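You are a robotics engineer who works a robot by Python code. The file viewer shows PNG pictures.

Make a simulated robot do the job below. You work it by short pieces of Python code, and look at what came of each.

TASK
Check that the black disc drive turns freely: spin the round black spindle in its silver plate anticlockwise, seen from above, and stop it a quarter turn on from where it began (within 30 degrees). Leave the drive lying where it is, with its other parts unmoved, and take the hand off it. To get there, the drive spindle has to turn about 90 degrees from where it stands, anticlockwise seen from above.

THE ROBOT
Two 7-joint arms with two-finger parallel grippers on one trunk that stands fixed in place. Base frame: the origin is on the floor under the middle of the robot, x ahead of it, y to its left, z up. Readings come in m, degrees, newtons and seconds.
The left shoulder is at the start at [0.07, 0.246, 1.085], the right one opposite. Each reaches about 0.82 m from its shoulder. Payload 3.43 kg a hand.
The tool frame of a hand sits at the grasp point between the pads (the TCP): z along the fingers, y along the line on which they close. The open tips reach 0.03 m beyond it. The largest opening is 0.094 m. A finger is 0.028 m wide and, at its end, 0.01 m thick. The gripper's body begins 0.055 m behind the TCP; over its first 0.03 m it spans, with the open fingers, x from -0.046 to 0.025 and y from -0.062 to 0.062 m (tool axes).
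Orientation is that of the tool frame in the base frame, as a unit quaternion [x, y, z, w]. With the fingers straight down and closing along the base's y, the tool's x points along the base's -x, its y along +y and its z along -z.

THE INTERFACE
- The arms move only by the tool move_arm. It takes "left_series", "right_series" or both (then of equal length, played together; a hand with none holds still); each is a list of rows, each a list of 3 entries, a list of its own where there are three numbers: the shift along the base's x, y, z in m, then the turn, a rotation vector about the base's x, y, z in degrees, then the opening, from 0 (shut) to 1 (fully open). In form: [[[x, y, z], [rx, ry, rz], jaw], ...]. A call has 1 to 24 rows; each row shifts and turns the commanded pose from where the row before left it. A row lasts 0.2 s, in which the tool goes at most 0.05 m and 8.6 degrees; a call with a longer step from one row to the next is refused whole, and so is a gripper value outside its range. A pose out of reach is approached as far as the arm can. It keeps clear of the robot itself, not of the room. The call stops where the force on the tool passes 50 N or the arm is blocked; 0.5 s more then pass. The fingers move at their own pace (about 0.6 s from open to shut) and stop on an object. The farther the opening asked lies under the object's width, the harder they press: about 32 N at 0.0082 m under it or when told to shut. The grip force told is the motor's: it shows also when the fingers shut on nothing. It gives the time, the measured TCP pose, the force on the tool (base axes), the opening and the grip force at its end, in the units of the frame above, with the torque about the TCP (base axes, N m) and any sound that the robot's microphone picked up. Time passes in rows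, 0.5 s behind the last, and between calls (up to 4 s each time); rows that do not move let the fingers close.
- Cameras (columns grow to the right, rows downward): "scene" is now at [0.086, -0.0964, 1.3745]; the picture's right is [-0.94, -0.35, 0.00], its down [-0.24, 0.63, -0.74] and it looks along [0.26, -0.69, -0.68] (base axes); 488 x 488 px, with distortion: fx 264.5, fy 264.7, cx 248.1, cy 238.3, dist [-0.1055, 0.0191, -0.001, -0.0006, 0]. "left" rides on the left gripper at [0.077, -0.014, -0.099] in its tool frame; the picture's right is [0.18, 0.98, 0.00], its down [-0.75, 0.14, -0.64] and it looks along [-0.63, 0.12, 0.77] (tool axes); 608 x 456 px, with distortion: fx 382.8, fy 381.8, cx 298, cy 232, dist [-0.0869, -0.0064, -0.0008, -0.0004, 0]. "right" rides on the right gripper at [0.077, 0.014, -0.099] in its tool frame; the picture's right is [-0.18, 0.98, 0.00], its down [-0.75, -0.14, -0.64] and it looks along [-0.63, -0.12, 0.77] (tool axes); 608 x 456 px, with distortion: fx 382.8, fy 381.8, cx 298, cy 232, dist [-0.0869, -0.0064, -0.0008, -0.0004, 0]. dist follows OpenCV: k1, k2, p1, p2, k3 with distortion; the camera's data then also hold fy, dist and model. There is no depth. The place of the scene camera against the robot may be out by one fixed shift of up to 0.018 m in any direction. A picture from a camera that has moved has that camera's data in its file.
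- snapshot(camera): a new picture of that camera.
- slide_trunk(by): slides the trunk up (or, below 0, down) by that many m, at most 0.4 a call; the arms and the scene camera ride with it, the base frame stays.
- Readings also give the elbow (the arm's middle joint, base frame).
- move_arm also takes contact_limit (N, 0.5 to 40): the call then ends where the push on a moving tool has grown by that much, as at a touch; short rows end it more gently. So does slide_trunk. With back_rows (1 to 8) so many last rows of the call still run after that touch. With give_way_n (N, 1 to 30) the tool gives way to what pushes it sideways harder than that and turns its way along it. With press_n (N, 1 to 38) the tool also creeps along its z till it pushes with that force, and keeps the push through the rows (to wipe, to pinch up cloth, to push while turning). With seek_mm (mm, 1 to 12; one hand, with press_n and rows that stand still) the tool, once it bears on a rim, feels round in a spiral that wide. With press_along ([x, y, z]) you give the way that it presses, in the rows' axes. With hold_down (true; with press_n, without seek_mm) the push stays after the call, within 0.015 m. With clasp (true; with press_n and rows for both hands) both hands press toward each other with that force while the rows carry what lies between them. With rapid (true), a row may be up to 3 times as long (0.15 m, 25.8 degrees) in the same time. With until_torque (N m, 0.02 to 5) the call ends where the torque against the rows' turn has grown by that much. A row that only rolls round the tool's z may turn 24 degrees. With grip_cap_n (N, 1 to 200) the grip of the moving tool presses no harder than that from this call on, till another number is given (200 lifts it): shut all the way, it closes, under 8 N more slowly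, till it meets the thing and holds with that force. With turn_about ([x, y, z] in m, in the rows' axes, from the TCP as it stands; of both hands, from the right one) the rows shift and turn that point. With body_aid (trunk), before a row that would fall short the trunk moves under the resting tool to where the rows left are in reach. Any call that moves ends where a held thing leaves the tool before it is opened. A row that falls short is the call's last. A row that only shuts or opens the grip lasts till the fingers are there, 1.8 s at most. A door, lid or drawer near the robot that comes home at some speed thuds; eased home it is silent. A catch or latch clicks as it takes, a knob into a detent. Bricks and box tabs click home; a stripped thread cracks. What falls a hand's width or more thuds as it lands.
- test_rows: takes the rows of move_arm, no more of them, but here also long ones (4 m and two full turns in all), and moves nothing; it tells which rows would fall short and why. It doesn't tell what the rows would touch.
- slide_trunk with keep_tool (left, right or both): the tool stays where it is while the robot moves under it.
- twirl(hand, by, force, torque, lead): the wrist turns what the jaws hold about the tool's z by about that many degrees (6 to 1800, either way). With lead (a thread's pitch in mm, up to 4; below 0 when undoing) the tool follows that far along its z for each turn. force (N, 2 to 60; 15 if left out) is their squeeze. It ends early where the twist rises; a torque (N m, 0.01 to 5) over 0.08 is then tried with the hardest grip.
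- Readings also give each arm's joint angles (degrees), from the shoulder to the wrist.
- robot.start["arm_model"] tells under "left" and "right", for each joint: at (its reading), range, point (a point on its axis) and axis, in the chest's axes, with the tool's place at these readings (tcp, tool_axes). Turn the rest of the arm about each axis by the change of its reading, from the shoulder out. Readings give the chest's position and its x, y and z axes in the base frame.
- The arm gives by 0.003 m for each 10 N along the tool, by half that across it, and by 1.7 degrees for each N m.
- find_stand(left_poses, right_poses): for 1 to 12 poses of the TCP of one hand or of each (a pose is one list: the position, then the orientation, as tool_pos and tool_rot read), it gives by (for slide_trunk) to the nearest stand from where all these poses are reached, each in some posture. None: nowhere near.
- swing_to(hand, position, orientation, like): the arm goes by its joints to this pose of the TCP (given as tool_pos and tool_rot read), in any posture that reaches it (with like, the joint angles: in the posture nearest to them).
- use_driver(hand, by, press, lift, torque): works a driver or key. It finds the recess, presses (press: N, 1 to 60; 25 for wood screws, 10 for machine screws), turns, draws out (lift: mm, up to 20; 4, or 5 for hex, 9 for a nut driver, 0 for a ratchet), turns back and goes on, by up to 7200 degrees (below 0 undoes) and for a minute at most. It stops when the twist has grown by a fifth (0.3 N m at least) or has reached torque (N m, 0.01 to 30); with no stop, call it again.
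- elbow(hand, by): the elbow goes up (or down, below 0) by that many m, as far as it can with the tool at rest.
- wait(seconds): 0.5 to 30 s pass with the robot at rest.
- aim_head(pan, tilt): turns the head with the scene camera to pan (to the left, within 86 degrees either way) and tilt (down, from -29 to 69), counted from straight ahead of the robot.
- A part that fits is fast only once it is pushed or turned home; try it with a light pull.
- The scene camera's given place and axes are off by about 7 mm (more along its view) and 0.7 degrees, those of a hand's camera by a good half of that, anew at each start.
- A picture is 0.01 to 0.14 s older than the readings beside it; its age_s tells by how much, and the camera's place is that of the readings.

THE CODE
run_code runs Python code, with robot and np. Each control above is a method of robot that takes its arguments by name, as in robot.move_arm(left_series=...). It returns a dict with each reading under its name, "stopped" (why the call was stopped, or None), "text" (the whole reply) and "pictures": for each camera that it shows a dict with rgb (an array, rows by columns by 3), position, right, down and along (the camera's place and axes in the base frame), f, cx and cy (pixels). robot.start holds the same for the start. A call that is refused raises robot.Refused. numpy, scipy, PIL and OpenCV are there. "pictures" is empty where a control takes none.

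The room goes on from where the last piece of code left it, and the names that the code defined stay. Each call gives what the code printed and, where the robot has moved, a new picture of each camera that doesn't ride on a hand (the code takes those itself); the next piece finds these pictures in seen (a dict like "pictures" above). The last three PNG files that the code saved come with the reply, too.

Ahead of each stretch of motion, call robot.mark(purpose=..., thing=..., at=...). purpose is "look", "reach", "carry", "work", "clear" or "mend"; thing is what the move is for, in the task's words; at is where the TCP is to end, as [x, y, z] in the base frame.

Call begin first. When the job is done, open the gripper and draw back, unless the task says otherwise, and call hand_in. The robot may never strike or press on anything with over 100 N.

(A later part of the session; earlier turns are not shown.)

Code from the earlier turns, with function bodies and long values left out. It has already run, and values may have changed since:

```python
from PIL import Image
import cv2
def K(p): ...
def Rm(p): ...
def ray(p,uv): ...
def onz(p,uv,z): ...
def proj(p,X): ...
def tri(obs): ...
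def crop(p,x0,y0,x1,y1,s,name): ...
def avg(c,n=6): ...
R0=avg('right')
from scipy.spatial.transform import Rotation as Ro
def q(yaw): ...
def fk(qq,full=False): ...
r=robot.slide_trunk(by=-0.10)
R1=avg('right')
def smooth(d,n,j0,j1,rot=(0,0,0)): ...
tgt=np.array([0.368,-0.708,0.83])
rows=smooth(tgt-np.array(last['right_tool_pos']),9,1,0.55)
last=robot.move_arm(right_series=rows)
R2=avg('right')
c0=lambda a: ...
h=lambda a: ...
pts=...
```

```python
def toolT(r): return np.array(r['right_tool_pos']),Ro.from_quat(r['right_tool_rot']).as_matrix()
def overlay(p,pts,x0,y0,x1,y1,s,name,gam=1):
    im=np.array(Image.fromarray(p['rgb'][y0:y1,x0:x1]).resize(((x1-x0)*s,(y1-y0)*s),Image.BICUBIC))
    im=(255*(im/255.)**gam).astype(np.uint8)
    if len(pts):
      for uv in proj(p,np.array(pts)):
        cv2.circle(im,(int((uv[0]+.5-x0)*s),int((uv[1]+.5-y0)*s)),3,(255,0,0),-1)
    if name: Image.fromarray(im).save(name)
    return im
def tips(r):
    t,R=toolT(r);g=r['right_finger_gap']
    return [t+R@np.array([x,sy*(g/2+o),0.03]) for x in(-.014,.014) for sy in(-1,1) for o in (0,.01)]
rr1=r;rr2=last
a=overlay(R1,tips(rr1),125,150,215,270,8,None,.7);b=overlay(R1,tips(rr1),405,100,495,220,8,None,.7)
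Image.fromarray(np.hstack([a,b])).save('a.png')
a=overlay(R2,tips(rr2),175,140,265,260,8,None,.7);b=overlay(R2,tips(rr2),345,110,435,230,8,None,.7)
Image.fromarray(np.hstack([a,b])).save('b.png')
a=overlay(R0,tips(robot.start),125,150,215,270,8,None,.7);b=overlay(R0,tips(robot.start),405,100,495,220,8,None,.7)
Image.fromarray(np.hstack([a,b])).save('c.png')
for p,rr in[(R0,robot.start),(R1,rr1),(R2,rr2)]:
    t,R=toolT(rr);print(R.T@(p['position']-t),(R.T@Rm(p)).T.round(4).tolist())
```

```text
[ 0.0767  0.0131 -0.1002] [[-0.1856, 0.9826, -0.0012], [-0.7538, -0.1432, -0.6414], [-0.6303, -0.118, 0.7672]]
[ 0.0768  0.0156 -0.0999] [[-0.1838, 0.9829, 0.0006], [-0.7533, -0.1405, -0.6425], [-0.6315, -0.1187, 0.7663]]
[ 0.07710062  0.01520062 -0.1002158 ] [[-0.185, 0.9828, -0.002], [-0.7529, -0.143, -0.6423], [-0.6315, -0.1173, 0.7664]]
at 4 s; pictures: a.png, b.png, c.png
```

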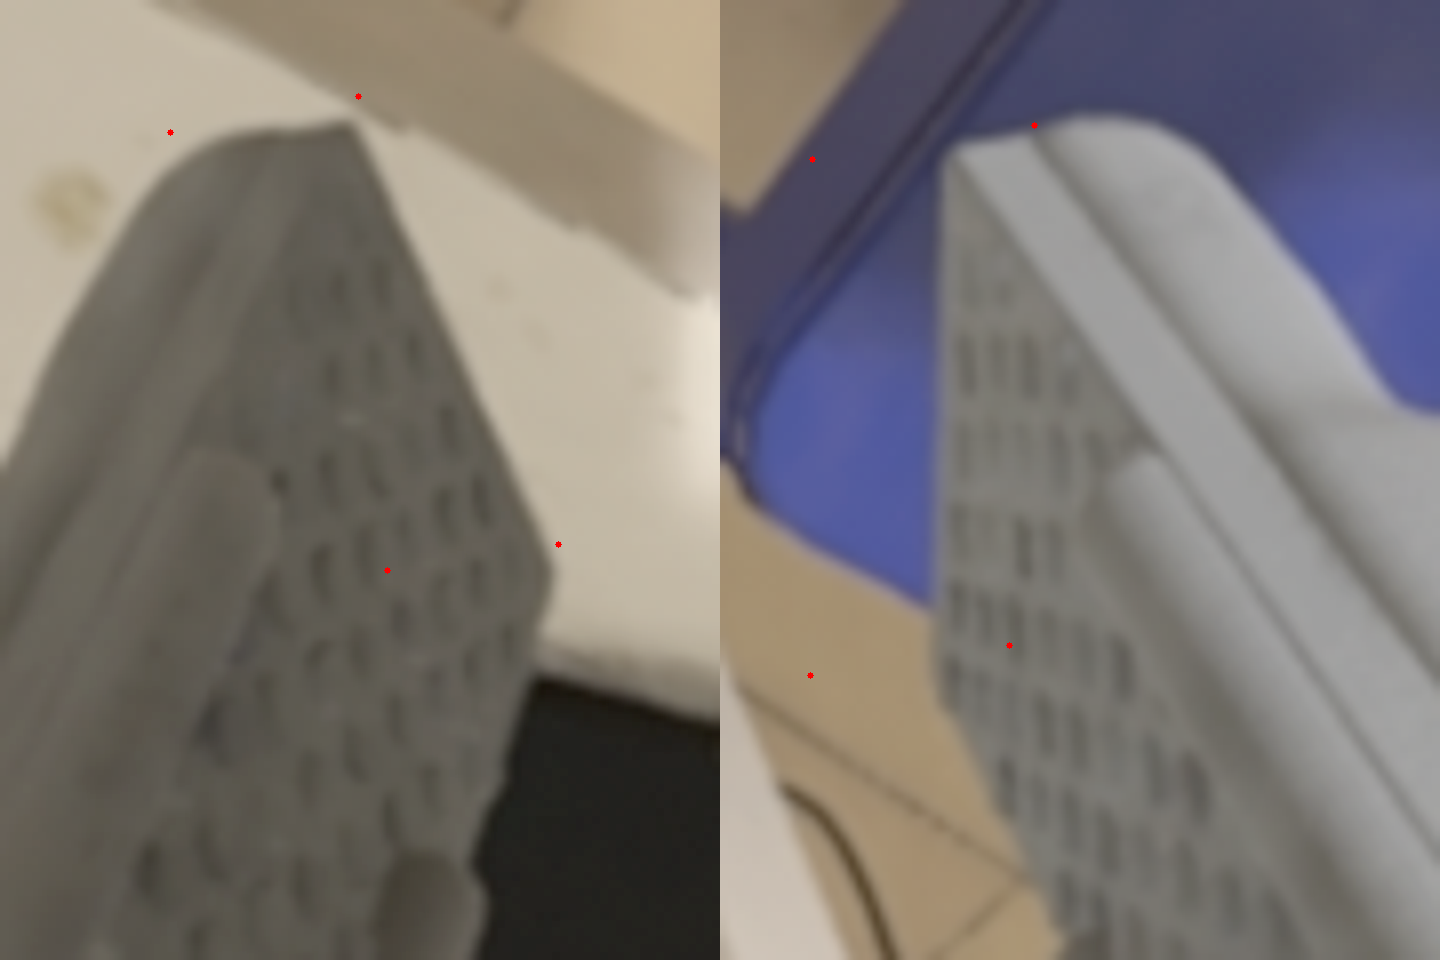

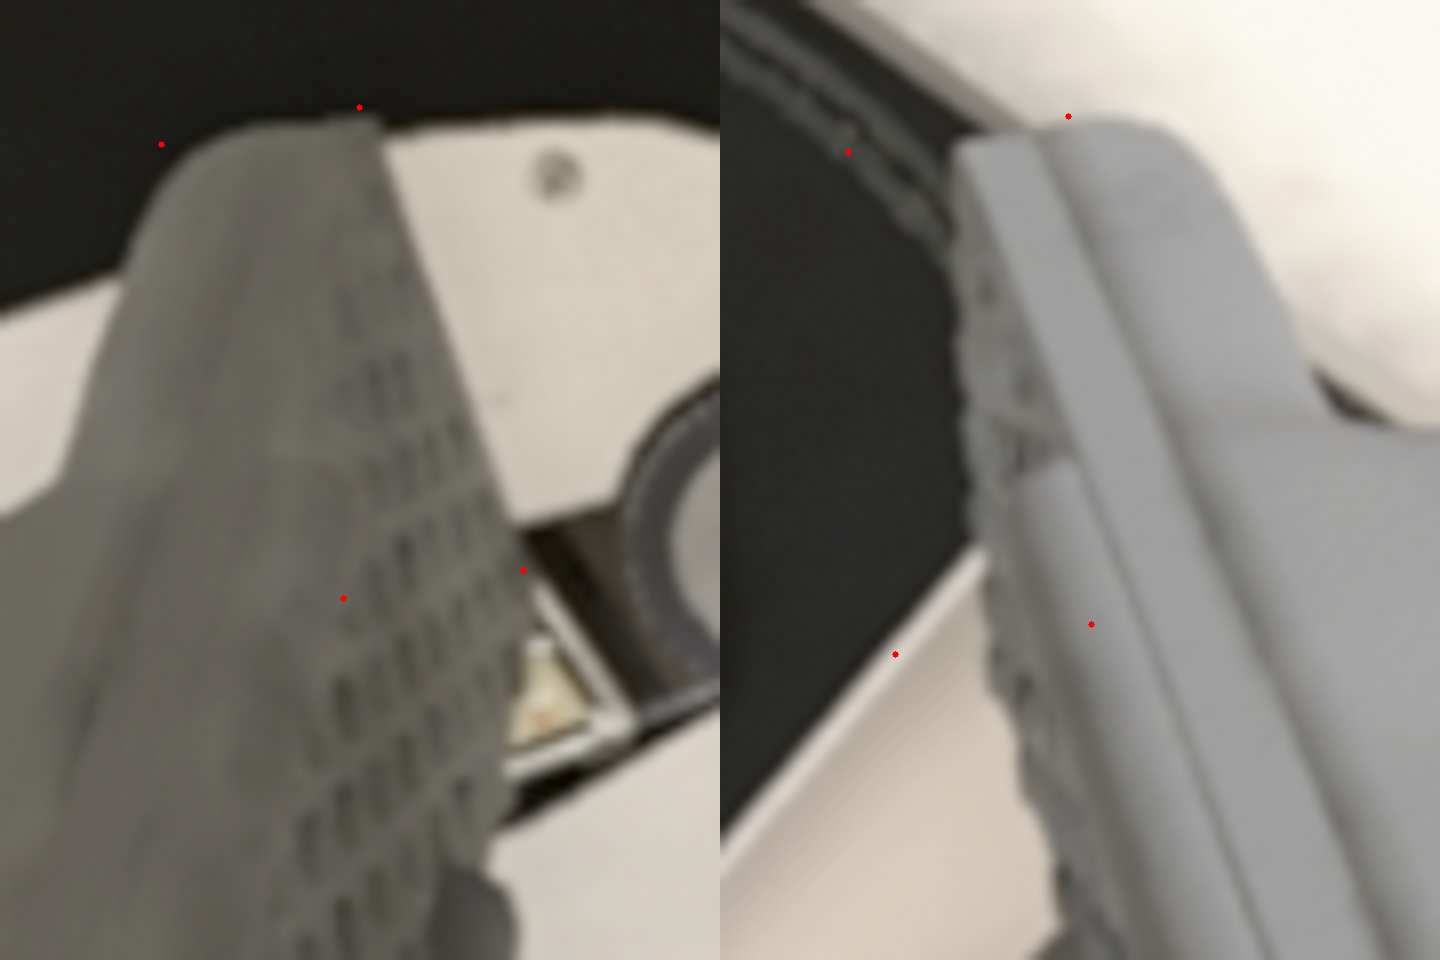

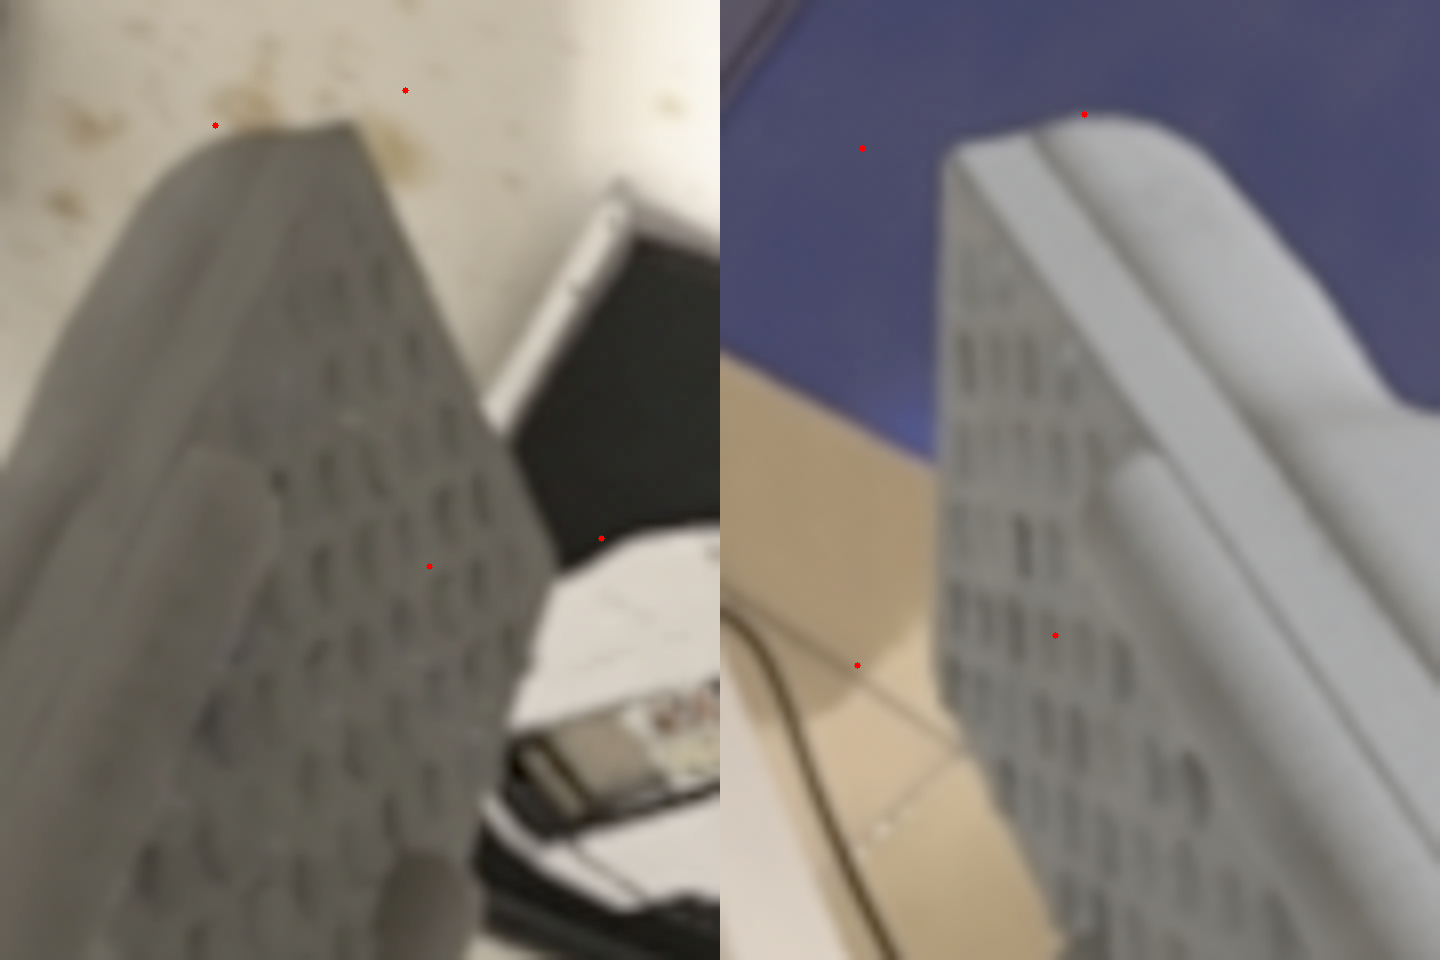

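```python
from scipy.optimize import least_squares
z8=lambda a,o,s=8:(o[0]+a[0]/s-.5,o[1]+a[1]/s-.5)
fobs=[(0.094,1,-1,z8((353,121),(125,150)),.5),(0.094,-1,-1,z8((555,572),(125,150)),.8),(0.094,1,1,z8((225,152),(405,100)),.5),(0.094,-1,1,z8((213,685),(405,100)),1.5),
(0.0536,1,-1,z8((377,116),(175,140)),.5),(0.0536,1,1,z8((233,141),(345,110)),.5),(0.0536,-1,1,z8((272,685),(345,110)),3)]
views=[(R0,robot.start),(R1,rr1),(R2,rr2)]
o0=(170,160);o1=(170,225);o2=(230,145)
W={'pin':{0:z8((474,622),o0),1:z8((380,571),o1),2:z8((451,603),o2,9)},
'scr1':{0:z8((355,472),o0),1:z8((231,410),o1),2:z8((130,153),o2,9)},
'scr2':{0:z8((598,690),o0),1:z8((527,633),o1),2:z8((750,804),o2,9)},
'lab':{0:z8((524,729),o0),1:z8((441,673),o1),2:z8((539,906),o2,9)},
'ring':{0:z8((478,606),o0),1:z8((383,549),o1),2:z8((452,571),o2,9)},
'spot':{0:z8((893,183),o0),1:z8((868,90),o1),2:h((868,115))},
'spot2':{0:z8((883,858),o0),2:h((758,562))},
'spot3':{0:z8((833,815),o0),1:z8((803,747),o1),2:h((737,540))},
'spot4':{0:z8((768,160),o0),1:z8((716,69),o1),2:h((787,93))},
'spot5':{0:z8((985,455),o0),1:z8((979,380),o1),2:h((878,320))},
'dot':{1:z8((594,761),o1),2:h((638,547))}}
Cn=np.array([0.077,0.014,-0.0995]);Rn=Ro.from_matrix(np.mean([toolT(rr)[1].T@Rm(p) for p,rr in views],0)).as_matrix()
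def mk(pos,R): d=dict(R0);d.update(position=pos,right=R[:,0],down=R[:,1],along=R[:,2]);return d
def BA():
    keys=list(W);nv=len(views)
    def unpack(x):
        C=Cn+x[:3];Rc=Ro.from_rotvec(x[3:6]).as_matrix()@Rn;cams=[];tools=[]
        for i,(p,rr) in enumerate(views):
            t,R=toolT(rr);R2_=Ro.from_matrix(Rm(p)@Rn.T).as_matrix();t2=p['position']-R2_@Cn
            t=(t+t2)/2+x[8+6*i:11+6*i];R=Ro.from_rotvec(x[11+6*i:14+6*i]).as_matrix()@Ro.from_matrix((R+R2_)/2).as_matrix()
            c=mk(t+R@C,R@Rc);c['rgb']=p['rgb'];cams.append(c);tools.append((t,R))
        return C,Rc,cams,tools,x[8+6*nv:].reshape(-1,3)
    def res(x):
        C,Rc,cams,tools,X=unpack(x)
        e=[x[:3]/0.003,x[3:6]/np.radians(.3),[(x[6]-.0005)/.001,x[7]/.0004]]
        for i in range(nv): e+=[x[8+6*i:11+6*i]/.0005,x[11+6*i:14+6*i]/np.radians(.08)]
        ct=mk(C,Rc)
        for g,sx,sy,uv,s in fobs: e.append((proj(ct,[sx*(.014+x[7]),sy*(g/2+x[6]),.03])[0]-uv)/s)
        for k,Xk in zip(keys,X):
            for i,uv in W[k].items(): e.append((proj(cams[i],Xk)[0]-uv)/.3)
        return np.concatenate(e)
    x0=np.r_[np.zeros(8+6*nv),np.concatenate([tri([(views[i][0],uv) for i,uv in W[k].items()])[0] for k in keys])]
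    s=least_squares(res,x0,x_scale=1e-3,loss='soft_l1');sd=np.sqrt(np.diag(np.linalg.inv(s.jac.T@s.jac)))
    C,Rc,cams,tools,X=unpack(s.x)
    print('cost',s.cost,len(s.fun),'dC',s.x[:3].round(4),sd[:3].round(4),'rot',np.degrees(s.x[3:6]).round(2),s.x[6:8].round(4))
    for j,k in enumerate(keys): print(k,X[j].round(4),sd[8+6*nv+3*j:11+6*nv+3*j].round(4))
    print('tools',[t.round(4) for t,R in tools])
    return C,Rc,cams,tools,dict(zip(keys,X))
C,Rc,cams,tools,X=BA()
zr=X['ring'][2]
for a,b in [((207,560),(700,560)),((260,570),(643,570)),((328,590),(578,590))]:
    print(np.linalg.norm(onz(cams[2],z8(a,o2,9),zr)-onz(cams[2],z8(b,o2,9),zr)))
```

```text
cost 9.009366016369276 102 dC [-0.0039 -0.0023  0.0065] [0.0008 0.0004 0.0011] rot [-0.14  0.23  0.04] [ 0.0005 -0.0003]
pin [ 0.4091 -0.7274  0.7636] [0.0015 0.0007 0.0021]
scr1 [ 0.3798 -0.7387  0.7591] [0.0012 0.0007 0.002 ]
scr2 [ 0.4311 -0.7136  0.7588] [0.0016 0.0007 0.0021]
lab [ 0.4363 -0.7279  0.7596] [0.0018 0.0008 0.0022]
ring [ 0.4102 -0.7278  0.7588] [0.0015 0.0007 0.0021]
spot [ 0.3499 -0.6464  0.749 ] [0.001  0.0006 0.0015]
spot2 [ 0.488  -0.6783  0.7484] [0.0019 0.0007 0.0021]
spot3 [ 0.4752 -0.6846  0.7493] [0.0017 0.0007 0.002 ]
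spot4 [ 0.3423 -0.6639  0.7495] [0.001  0.0006 0.0016]
spot5 [ 0.402  -0.6429  0.7494] [0.0011 0.0006 0.0016]
dot [ 0.4707 -0.7161  0.7508] [0.0021 0.0008 0.0023]
tools [array([ 0.1861, -0.5938,  1.0439]), array([ 0.1865, -0.5943,  0.9445]), array([ 0.3684, -0.7086,  0.8291])]
0.02877206692048291
0.022399174115016726
0.014685066201187626
at 4 s; pictures: none, as the robot has not moved
```

```python
tgt=np.array([0.409,-0.7274,0.806])
robot.mark(purpose="reach",thing="drive spindle",at=list(tgt))
rows=smooth(tgt-tools[2][0],5,0.55,0.26)
last=robot.move_arm(right_series=rows);print(last['text']);rr3=last
R3=avg('right');print({k:v for k,v in R3.items() if k!='rgb'})
crop(R3,0,0,608,456,2,'r.png')
crop(R3,240,100,370,230,8,'r1.png')
```

```text
clock: 5.6
left_tool_pos: [0.5375, -0.0464, 0.9305]
left_tool_rot: [0.0, 1.0, 0.0, 0.0]
left_contact_force: [0.0, 0.0, -0.2]
left_moment: [0.01, 0.0, 0.0]
left_finger_gap: 0.0942
left_gripper_force: 0.1
left_joint angles: [133.2, -10.3, 43.6, 60.8, 2.9, -93.4, 71.8]
left_elbow: [0.2872, 0.1735, 1.1613]
right_tool_pos: [0.4094, -0.7271, 0.8065]
right_tool_rot: [0.0, 1.0, -0.001, 0.0]
right_contact_force: [0.2, 0.6, -0.4]
right_moment: [0.01, 0.0, 0.02]
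right_finger_gap: 0.0244
right_gripper_force: 0.1
right_joint angles: [94.0, 82.6, 87.6, 51.7, 53.1, 111.7, 112.7]
right_elbow: [0.1358, -0.53, 0.9912]
right joints allow a turn about the tool's z of: [60.0, -280.0]
trunk travel left (down, up): [-0.565, 0.275]
chest position: [-0.0004, -0.0006, 0.9856]
chest axes: [[1.0, 0.0, -0.0001], [0.0, 1.0, 0.0003], [0.0001, -0.0003, 1.0]]
head pan, tilt: [-69.5, 42.6]
{'position': array([ 0.3321, -0.7123,  0.9075]), 'right': array([1.844e-01, 9.829e-01, 9.000e-04]), 'down': array([ 0.7531, -0.1418,  0.6424]), 'along': array([ 0.6315, -0.1178, -0.7663]), 'f': 382.8, 'cx': 298.0, 'cy': 232.0, 'fy': 381.8, 'dist': array([-0.0869, -0.0064, -0.0008, -0.0004,  0.    ]), 'model': 'radial', 'age_s': 0.045}
at 6 s; pictures: scene, r.png, r1.png
```

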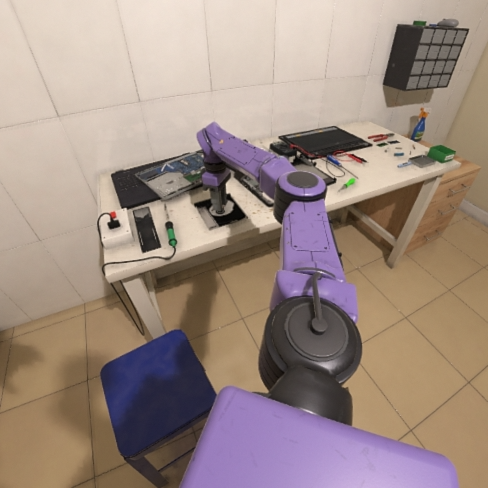

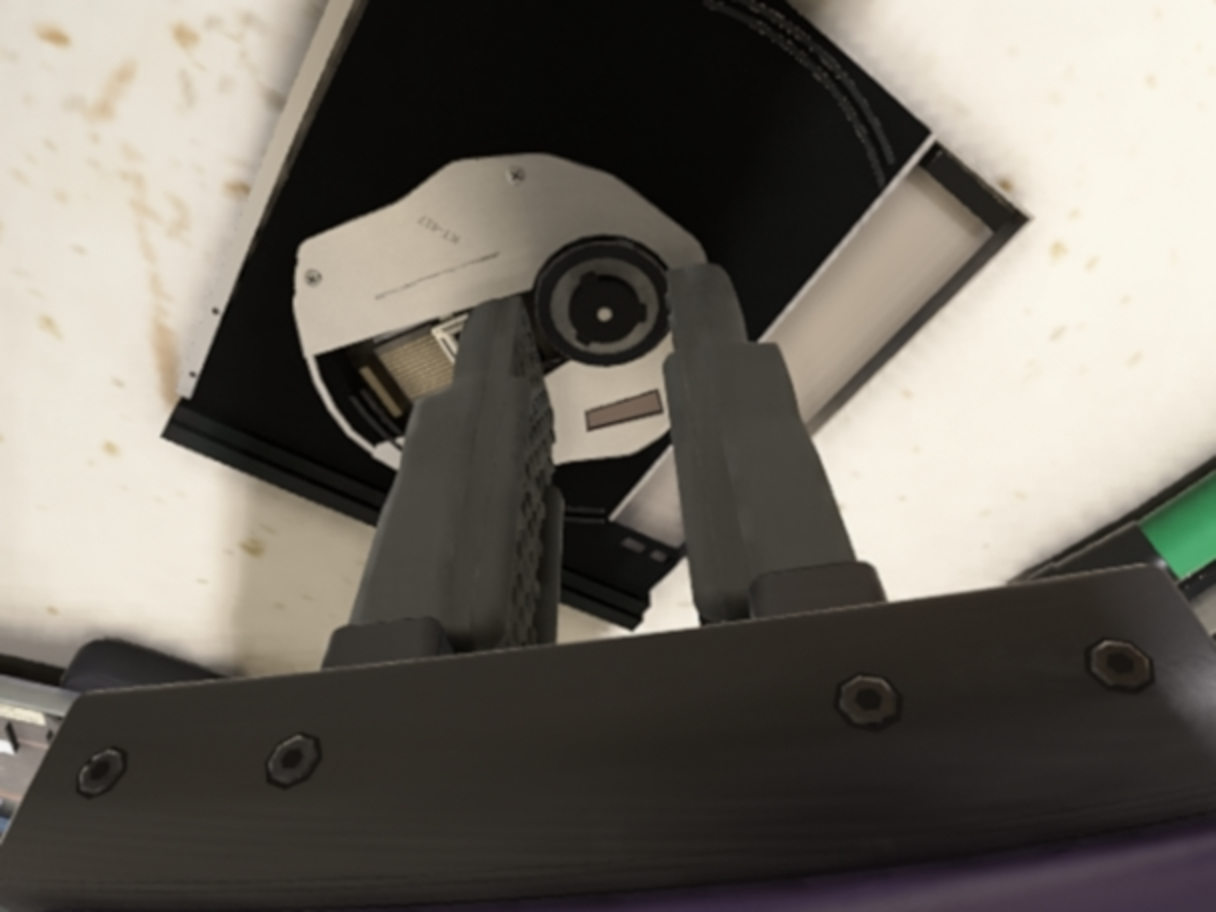

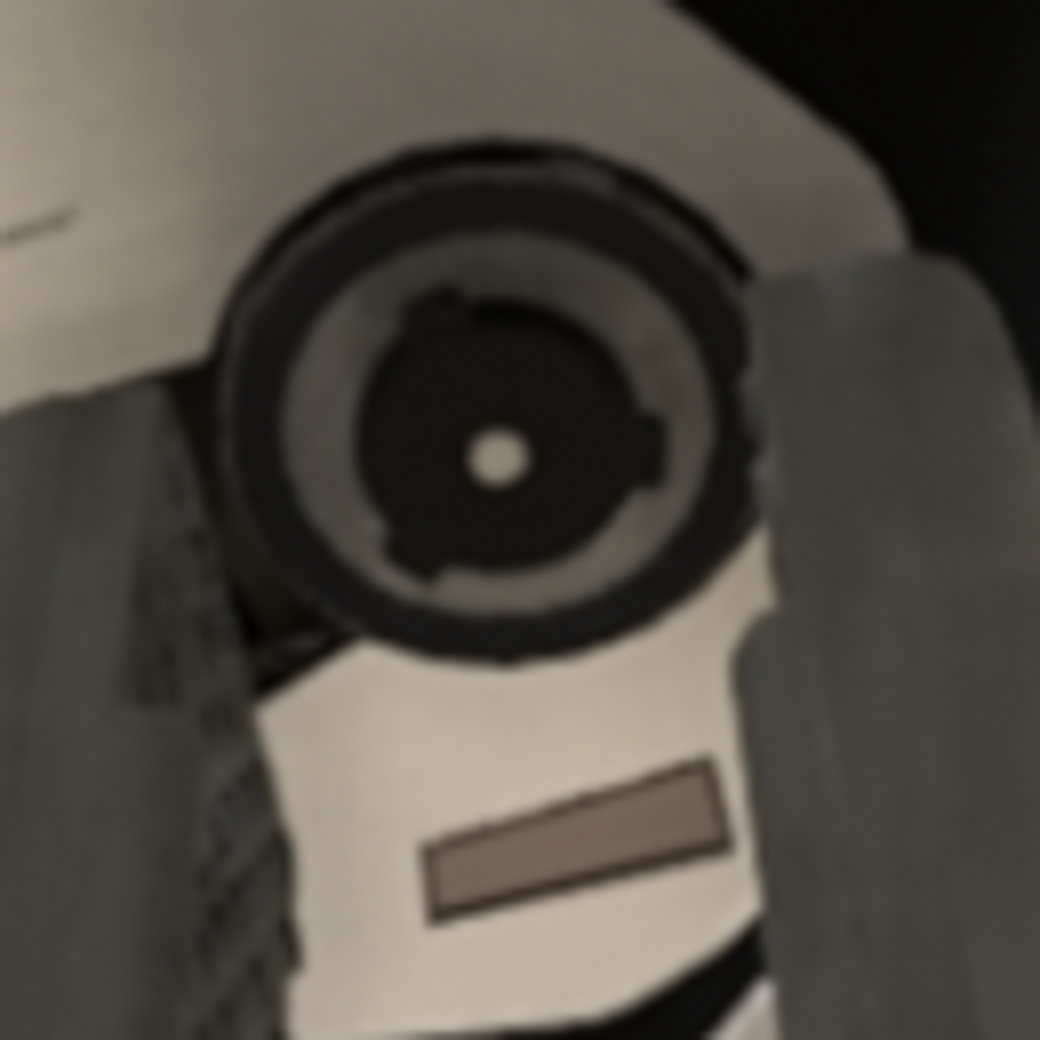

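```python
views.append((R3,rr3));o3=(240,100)
W['pin'][3]=z8((498,458),o3);W['ring'][3]=z8((498,423),o3);W['lab'][3]=z8((576,841),o3);W['scr1'][3]=h((516.5,175))
W['spot5'][3]=h((1006,184))
W['scr3']={2:h((332.5,395)),3:h((313,276.5))}
W['hole1']={2:h((254,417)),3:h((215.5,311))}
W['hole2']={2:h((235,463)),3:h((193,374))}
W['st1']={2:h((125,213)),3:h((54,36))}
W['st2']={2:h((232,217)),3:h((184,35))}
fobs+=[(0.0244,1,-1,z8((160,378),o3),.6),(0.0244,1,1,z8((745,283),o3),.6)]
C,Rc,cams,tools,X=BA()
for i,o,s,L in [(3,o3,8,[(432,305),(665,455),(408,568)]),(2,o2,9,[(388,475),(598,598),(375,690)])]:
    c=onz(cams[i],W['pin'][i],X['pin'][2])
    for a in L:
        d=onz(cams[i],z8(a,o,s),X['pin'][2]-.0015)-c;print(i,np.degrees(np.arctan2(d[1],d[0])).round(1),np.linalg.norm(d[:2]).round(4))
print('pin in tool',tools[3][1].T@(X['pin']-tools[3][0]))
def ortho(p,c,z,half=0.022,n=660,gam=.6):
    g=np.linspace(-half,half,n);xx,yy=np.meshgrid(g,-g)
    uv=proj(p,np.c_[c[0]+xx.ravel(),c[1]+yy.ravel(),np.full(n*n,z)]).reshape(n,n,2).astype(np.float32)
    return (255*(cv2.remap(p['rgb'],uv[...,0],uv[...,1],cv2.INTER_CUBIC)/255.)**gam).astype(np.uint8)
Image.fromarray(np.hstack([ortho(cams[i],X['pin'],X['pin'][2]-.001) for i in (2,3)])).save('o.png')
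```

```text
cost 13.730243209975026 142 dC [-0.0034 -0.0024  0.0054] [0.0006 0.0004 0.0008] rot [-0.2   0.3  -0.03] [ 0.0008 -0.0002]
pin [ 0.4096 -0.7273  0.7631] [0.001  0.0005 0.0015]
scr1 [ 0.38   -0.7385  0.7587] [0.0008 0.0005 0.0014]
scr2 [ 0.4311 -0.7132  0.7589] [0.0013 0.0005 0.0017]
lab [ 0.4365 -0.7276  0.7595] [0.0012 0.0005 0.0016]
ring [ 0.4096 -0.7273  0.7596] [0.001  0.0005 0.0015]
spot [ 0.3494 -0.6459  0.7495] [0.0007 0.0005 0.0011]
spot2 [ 0.4878 -0.6777  0.7488] [0.0017 0.0006 0.0018]
spot3 [ 0.4751 -0.684   0.7496] [0.0014 0.0006 0.0015]
spot4 [ 0.3418 -0.6634  0.75  ] [0.0007 0.0005 0.0012]
spot5 [ 0.4015 -0.6423  0.7499] [0.0008 0.0005 0.0012]
dot [ 0.4708 -0.7156  0.7509] [0.0018 0.0006 0.0019]
scr3 [ 0.3916 -0.7839  0.7597] [0.001  0.001  0.0019]
hole1 [ 0.396  -0.8098  0.7566] [0.0012 0.0014 0.0021]
hole2 [ 0.4091 -0.8221  0.7578] [0.0014 0.0017 0.0023]
st1 [ 0.3378 -0.8188  0.7495] [0.0007 0.0012 0.0018]
st2 [ 0.3445 -0.7932  0.7501] [0.0007 0.001  0.0018]
tools [array([ 0.1861, -0.5938,  1.0439]), array([ 0.1865, -0.5942,  0.9444]), array([ 0.3685, -0.7084,  0.8289]), array([ 0.4092, -0.727 ,  0.8075])]
3 -167.5 0.0084
3 75.1 0.0086
3 -43.2 0.0087
2 -167.5 0.0086
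2 74.1 0.0085
2 -43.1 0.0089
pin in tool [-0.00046078 -0.00023902  0.04436403]
at 6 s; pictures: o.png
```

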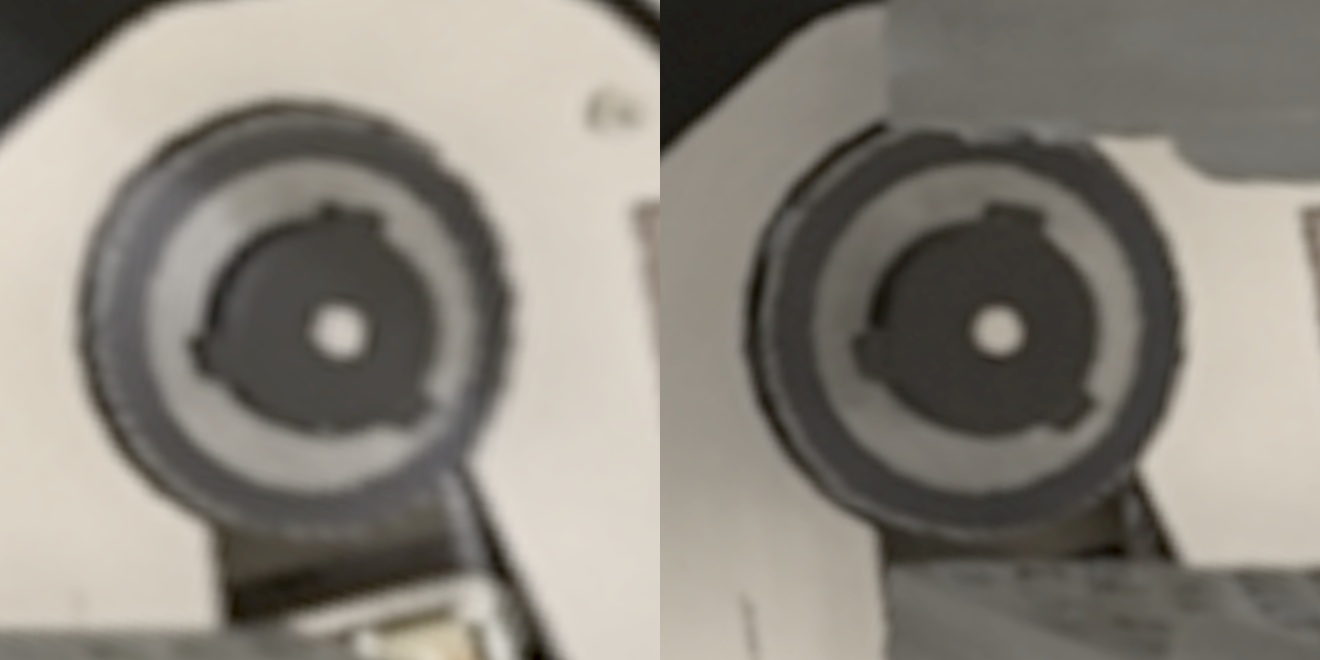

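```python
robot.mark(purpose="reach",thing="drive spindle",at=[0.4096,-0.7273,0.790])
rows=[[[0.00013,-0.00003,-0.004],[0,0,0],0.26]]*3+[[[0,0,-0.002],[0,0,0],0.26],[[0,0,-0.001],[0,0,0],0.26]]+[[[0,0,-0.0005],[0,0,0],0.26]]*13
last=robot.move_arm(right_series=rows,contact_limit=2.5);print(last['text']);rr4=last
R4=avg('right');print({k:v for k,v in R4.items() if k!='rgb'})
crop(R4,0,0,608,456,2,'r.png')
overlay(R4,[],240,120,370,250,8,'r1.png',.65);
```

```text
clock: 8.1
left_tool_pos: [0.5374, -0.0462, 0.9304]
left_tool_rot: [0.0, 1.0, 0.0, 0.0]
left_contact_force: [0.2, 0.5, -0.1]
left_moment: [0.0, -0.02, 0.0]
left_finger_gap: 0.0942
left_gripper_force: 0.0
left_joint angles: [133.2, -10.3, 43.6, 60.8, 2.9, -93.4, 71.8]
left_elbow: [0.2872, 0.1735, 1.1613]
right_tool_pos: [0.4077, -0.7271, 0.7916]
right_tool_rot: [0.001, 1.0, -0.001, 0.0]
right_contact_force: [-0.1, 0.7, 0.6]
right_moment: [0.01, 0.04, -0.03]
right_finger_gap: 0.0244
right_gripper_force: 0.1
right_joint angles: [91.8, 82.9, 86.8, 52.3, 56.5, 108.1, 114.8]
right_elbow: [0.1339, -0.5317, 0.9855]
right joints allow a turn about the tool's z of: [50.0, -280.0]
trunk travel left (down, up): [-0.566, 0.274]
chest position: [-0.0005, -0.0004, 0.9856]
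chest axes: [[1.0, 0.0, 0.0], [0.0, 1.0, 0.0001], [0.0, -0.0001, 1.0]]
head pan, tilt: [-69.5, 42.6]
stopped in row 10 (right hand): the force on the tool changed by as much as was asked; the commanded pose now lies on the row's line, as far along as the tool got
{'position': array([ 0.3304, -0.7112,  0.8903]), 'right': array([ 0.1852,  0.9827, -0.0019]), 'down': array([ 0.7529, -0.1406,  0.6429]), 'along': array([ 0.6316, -0.1206, -0.7658]), 'f': 382.8, 'cx': 298.0, 'cy': 232.0, 'fy': 381.8, 'dist': array([-0.0869, -0.0064, -0.0008, -0.0004,  0.    ]), 'model': 'radial', 'age_s': 0.043}
at 8 s; pictures: scene, r.png, r1.png
```

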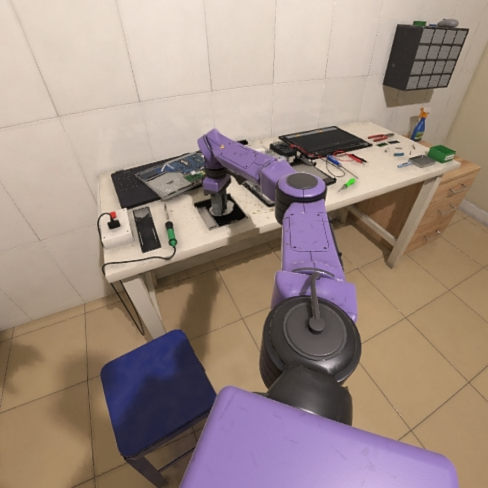

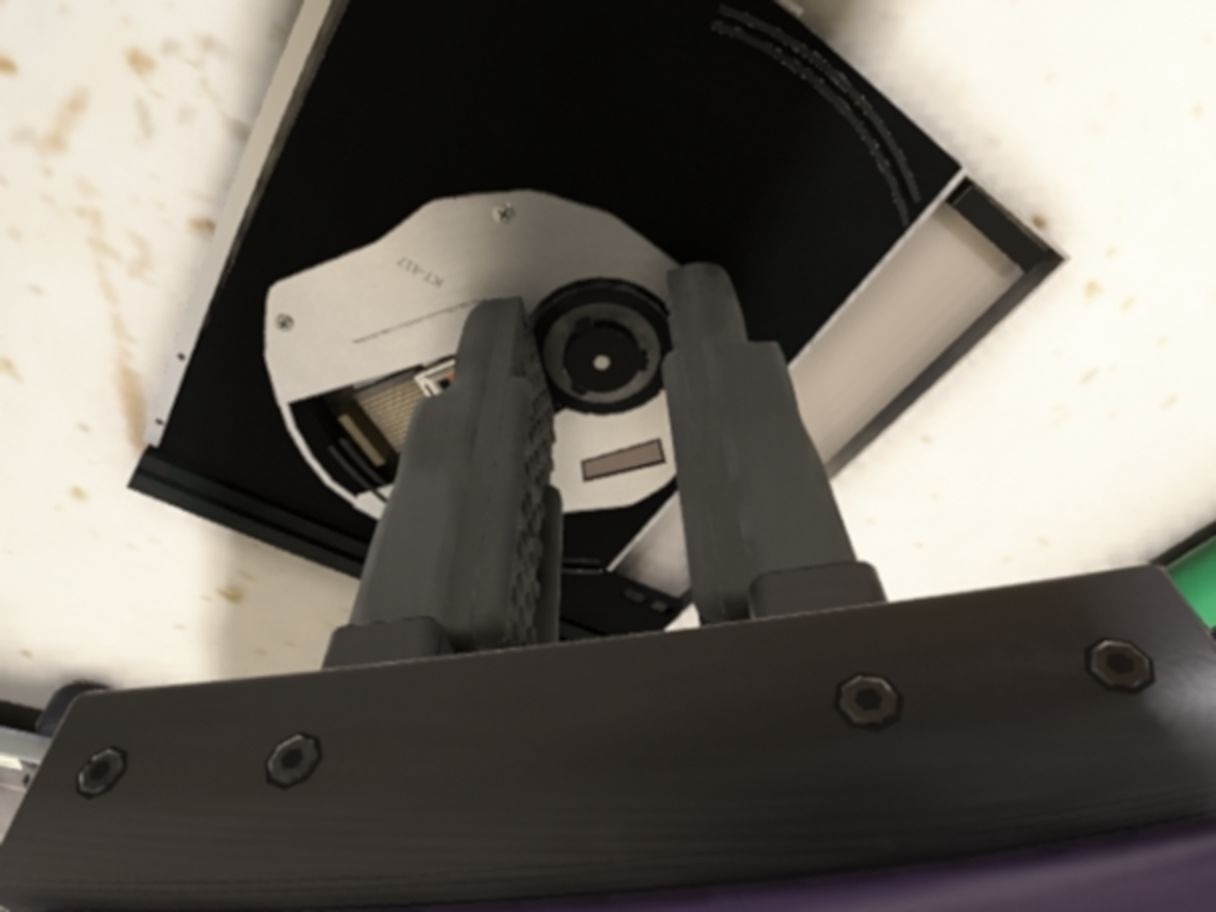

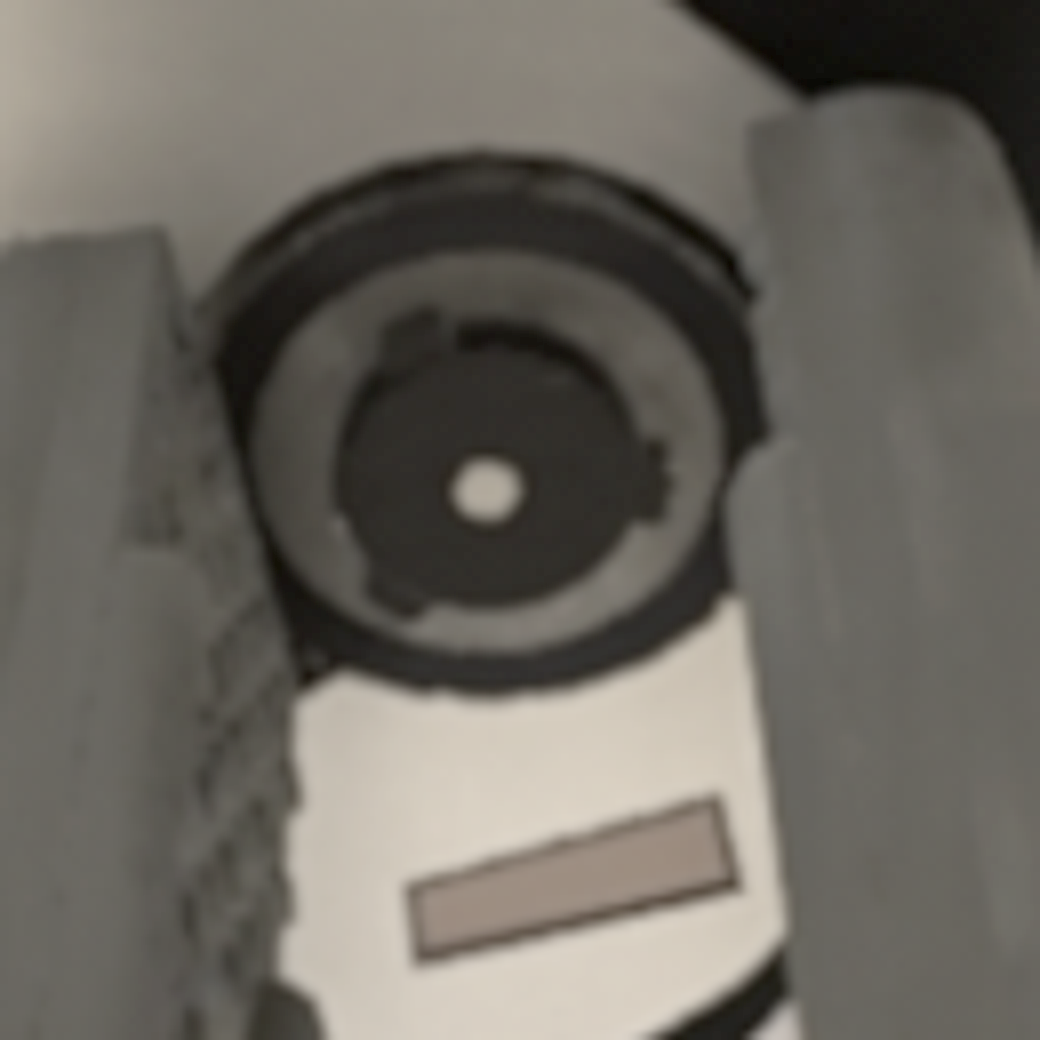

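```python
views.append((R4,rr4));o4=(240,120)
W['pin'][4]=z8((486,490),o4);W['ring'][4]=z8((488,451),o4);W['lab'][4]=z8((572,881),o4);W['scr1'][4]=h((504,213))
W['spot5'][4]=h((1039,222));W['scr3'][4]=h((285,322));W['hole1'][4]=h((181.5,357));W['hole2'][4]=h((159,422));W['st2'][4]=h((140,61))
C,Rc,cams,tools,X=BA()
for k in ['pin','ring','lab']: print(k,tools[4][1].T@(X[k]-tools[4][0]))
for rr in (rr2,rr3,rr4): print(fk(rr['right_joint angles'])[0]+rr['chest position'])
F=[robot.snapshot(camera='right').get('right_contact_force') for i in range(6)];print(F)
```

```text
cost 17.578025732876515 166 dC [-0.0034 -0.0022  0.0054] [0.0005 0.0004 0.0008] rot [-0.15  0.29 -0.  ] [ 0.0008 -0.0002]
pin [ 0.409  -0.7273  0.7639] [0.0009 0.0004 0.0014]
scr1 [ 0.3794 -0.7385  0.7596] [0.0008 0.0004 0.0013]
scr2 [ 0.4306 -0.7133  0.7596] [0.0013 0.0005 0.0016]
lab [ 0.4358 -0.7277  0.7602] [0.0011 0.0004 0.0015]
ring [ 0.409  -0.7273  0.7604] [0.0009 0.0004 0.0014]
spot [ 0.3492 -0.6461  0.7499] [0.0007 0.0004 0.0011]
spot2 [ 0.4873 -0.6779  0.7493] [0.0017 0.0005 0.0018]
spot3 [ 0.4745 -0.6842  0.7502] [0.0013 0.0005 0.0015]
spot4 [ 0.3416 -0.6636  0.7504] [0.0007 0.0004 0.0011]
spot5 [ 0.4012 -0.6426  0.7504] [0.0008 0.0004 0.0011]
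dot [ 0.4701 -0.7157  0.7516] [0.0018 0.0005 0.0019]
scr3 [ 0.391  -0.7836  0.7607] [0.001  0.0009 0.0018]
hole1 [ 0.3952 -0.8092  0.758 ] [0.0011 0.0012 0.0019]
hole2 [ 0.4077 -0.8207  0.7602] [0.0013 0.0015 0.0021]
st1 [ 0.3373 -0.8182  0.7508] [0.0007 0.0011 0.0017]
st2 [ 0.344  -0.7927  0.7513] [0.0007 0.0009 0.0016]
tools [array([ 0.1861, -0.5938,  1.0439]), array([ 0.1865, -0.5943,  0.9445]), array([ 0.3684, -0.7084,  0.829 ]), array([ 0.4088, -0.7271,  0.8077]), array([ 0.408 , -0.7262,  0.7909])]
pin [-0.00101849 -0.00107022  0.02704736]
ring [-0.00095758 -0.0010074   0.03047637]
lab [-0.02784395 -0.00138802  0.03067968]
[ 0.36681786 -0.70896636  0.82945287]
[ 0.40776978 -0.726984    0.80802176]
[ 0.40735446 -0.72579585  0.79105974]
[None, None, None, None, None, None]
at 8 s; pictures: none, as the robot has not moved
```

```python
robot.mark(purpose="reach",thing="drive spindle",at=[0.409,-0.7272,0.791])
rows=[[[0.001,-0.0008,0.0002],[0,0,0],0.22],[[0,0,0],[0,0,0],0.0]]
last=robot.move_arm(right_series=rows,grip_cap_n=6);print(last['text']);rr5=last
R5=avg('right');print({k:v for k,v in R5.items() if k!='rgb'})
crop(R5,0,0,608,456,2,'r.png')
overlay(R5,[],240,120,370,250,8,'r1.png',.65);
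```

```text
clock: 9.2
left_tool_pos: [0.5374, -0.0462, 0.9305]
left_tool_rot: [0.0, 1.0, 0.0, 0.0]
left_contact_force: [0.0, -0.1, -0.2]
left_moment: [-0.03, 0.02, -0.02]
left_finger_gap: 0.0942
left_gripper_force: 0.1
left_joint angles: [133.2, -10.3, 43.6, 60.7, 2.9, -93.4, 71.8]
left_elbow: [0.2872, 0.1735, 1.1613]
right_tool_pos: [0.4082, -0.7272, 0.791]
right_tool_rot: [0.0, 1.0, 0.0, 0.0]
right_contact_force: [-1.0, 0.0, 0.9]
right_moment: [0.07, 0.04, -0.03]
right_finger_gap: 0.0143
right_gripper_force: 6.9
right_joint angles: [92.0, 82.5, 86.7, 51.5, 56.4, 108.3, 114.4]
right_elbow: [0.1375, -0.529, 0.9846]
right joints allow a turn about the tool's z of: [50.0, -280.0]
trunk travel left (down, up): [-0.566, 0.274]
chest position: [-0.0005, -0.0004, 0.9856]
chest axes: [[1.0, 0.0, 0.0], [0.0, 1.0, 0.0001], [0.0, -0.0001, 1.0]]
head pan, tilt: [-69.5, 42.6]
{'position': array([ 0.3318, -0.7115,  0.8922]), 'right': array([0.1837, 0.983 , 0.0013]), 'down': array([ 0.7533, -0.1416,  0.6423]), 'along': array([ 0.6316, -0.1171, -0.7664]), 'f': 382.8, 'cx': 298.0, 'cy': 232.0, 'fy': 381.8, 'dist': array([-0.0869, -0.0064, -0.0008, -0.0004,  0.    ]), 'model': 'radial', 'age_s': 0.046}
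at 9 s; pictures: scene, r.png, r1.png
```

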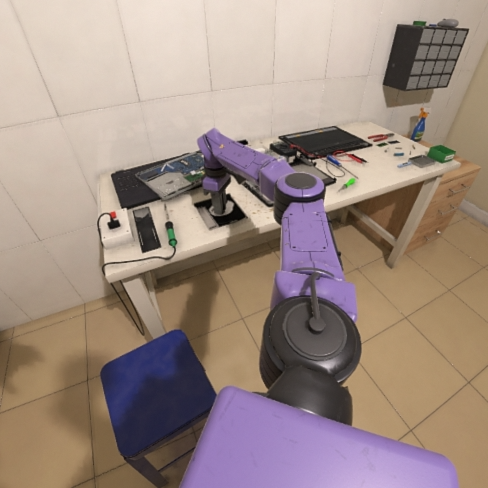

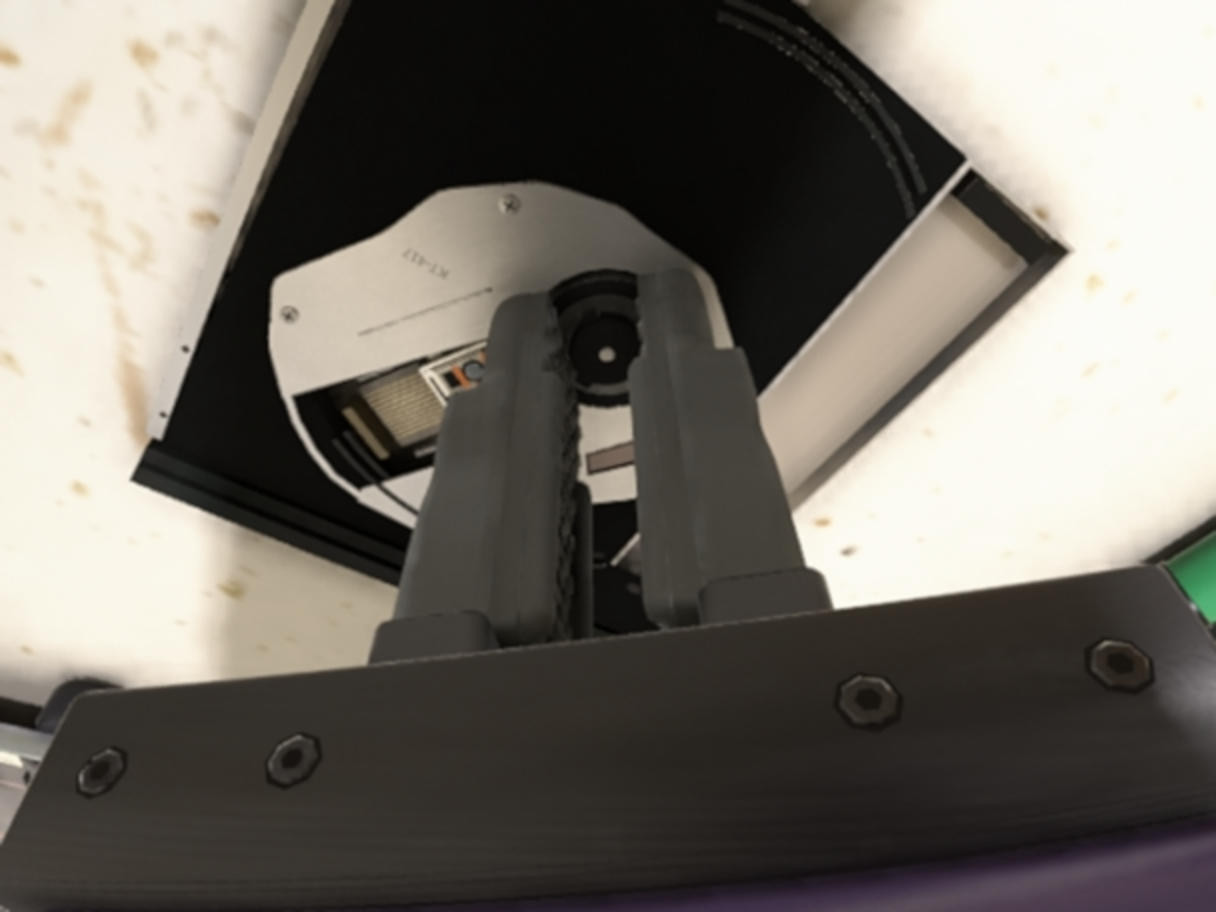

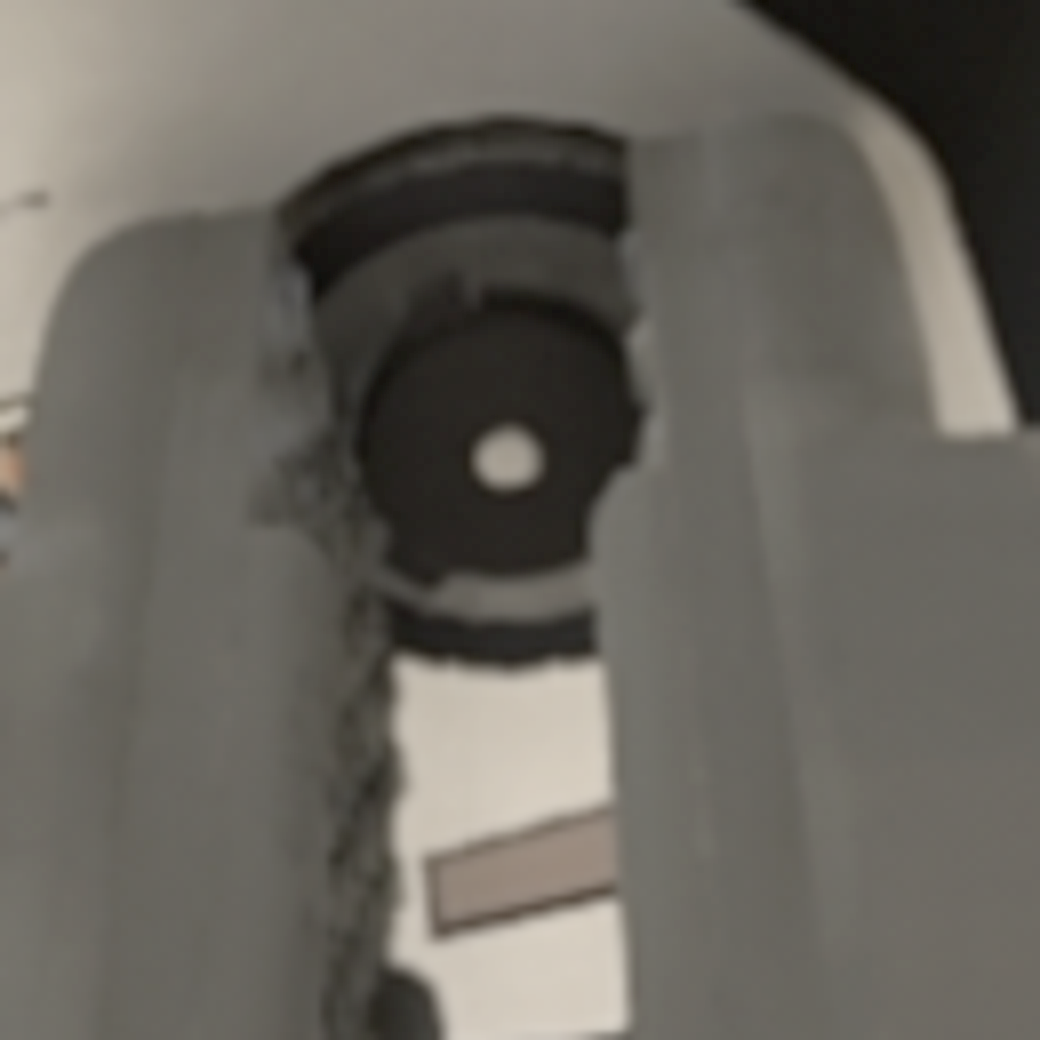

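```python
robot.mark(purpose="work",thing="drive spindle",at=[0.4085,-0.7272,0.791])
st=[3,6]+[8]*9+[6,3]
rows=[[[0,0,0],[0,0,a],0.0] for a in st];print(sum(st))
t=robot.test_rows(right_series=rows)['text'];print(t)
if 'every row' in t:
    last=robot.move_arm(right_series=rows,until_torque=0.3);print(last['text']);rr6=last
    R6=avg('right')
    crop(R6,0,0,608,456,2,'r.png')
    overlay(R6,[],240,120,370,250,8,'r1.png',.65);
```

```text
90
every row is in reach
clock: 12.3
left_tool_pos: [0.5374, -0.0464, 0.9304]
left_tool_rot: [0.0, 1.0, 0.0, 0.0]
left_contact_force: [-1.1, -0.2, -0.5]
left_moment: [-0.01, -0.01, -0.01]
left_finger_gap: 0.0942
left_gripper_force: 0.0
left_joint angles: [133.2, -10.3, 43.6, 60.8, 2.9, -93.4, 71.8]
left_elbow: [0.2872, 0.1735, 1.1613]
right_tool_pos: [0.4082, -0.727, 0.7908]
right_tool_rot: [-0.707, 0.707, 0.0, 0.002]
right_contact_force: [0.3, -1.2, 1.3]
right_moment: [0.01, -0.03, -0.03]
right_finger_gap: 0.0143
right_gripper_force: 6.4
right_joint angles: [97.2, 82.5, 80.2, 51.6, 58.3, 107.5, 24.9]
right_elbow: [0.1371, -0.5308, 0.9885]
right joints allow a turn about the tool's z of: [140.0, -190.0]
trunk travel left (down, up): [-0.566, 0.274]
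chest position: [-0.0004, -0.0007, 0.9856]
chest axes: [[1.0, 0.0, -0.0001], [0.0, 1.0, 0.0004], [0.0001, -0.0004, 1.0]]
head pan, tilt: [-69.5, 42.6]
at 12 s; pictures: scene, r.png, r1.png
```

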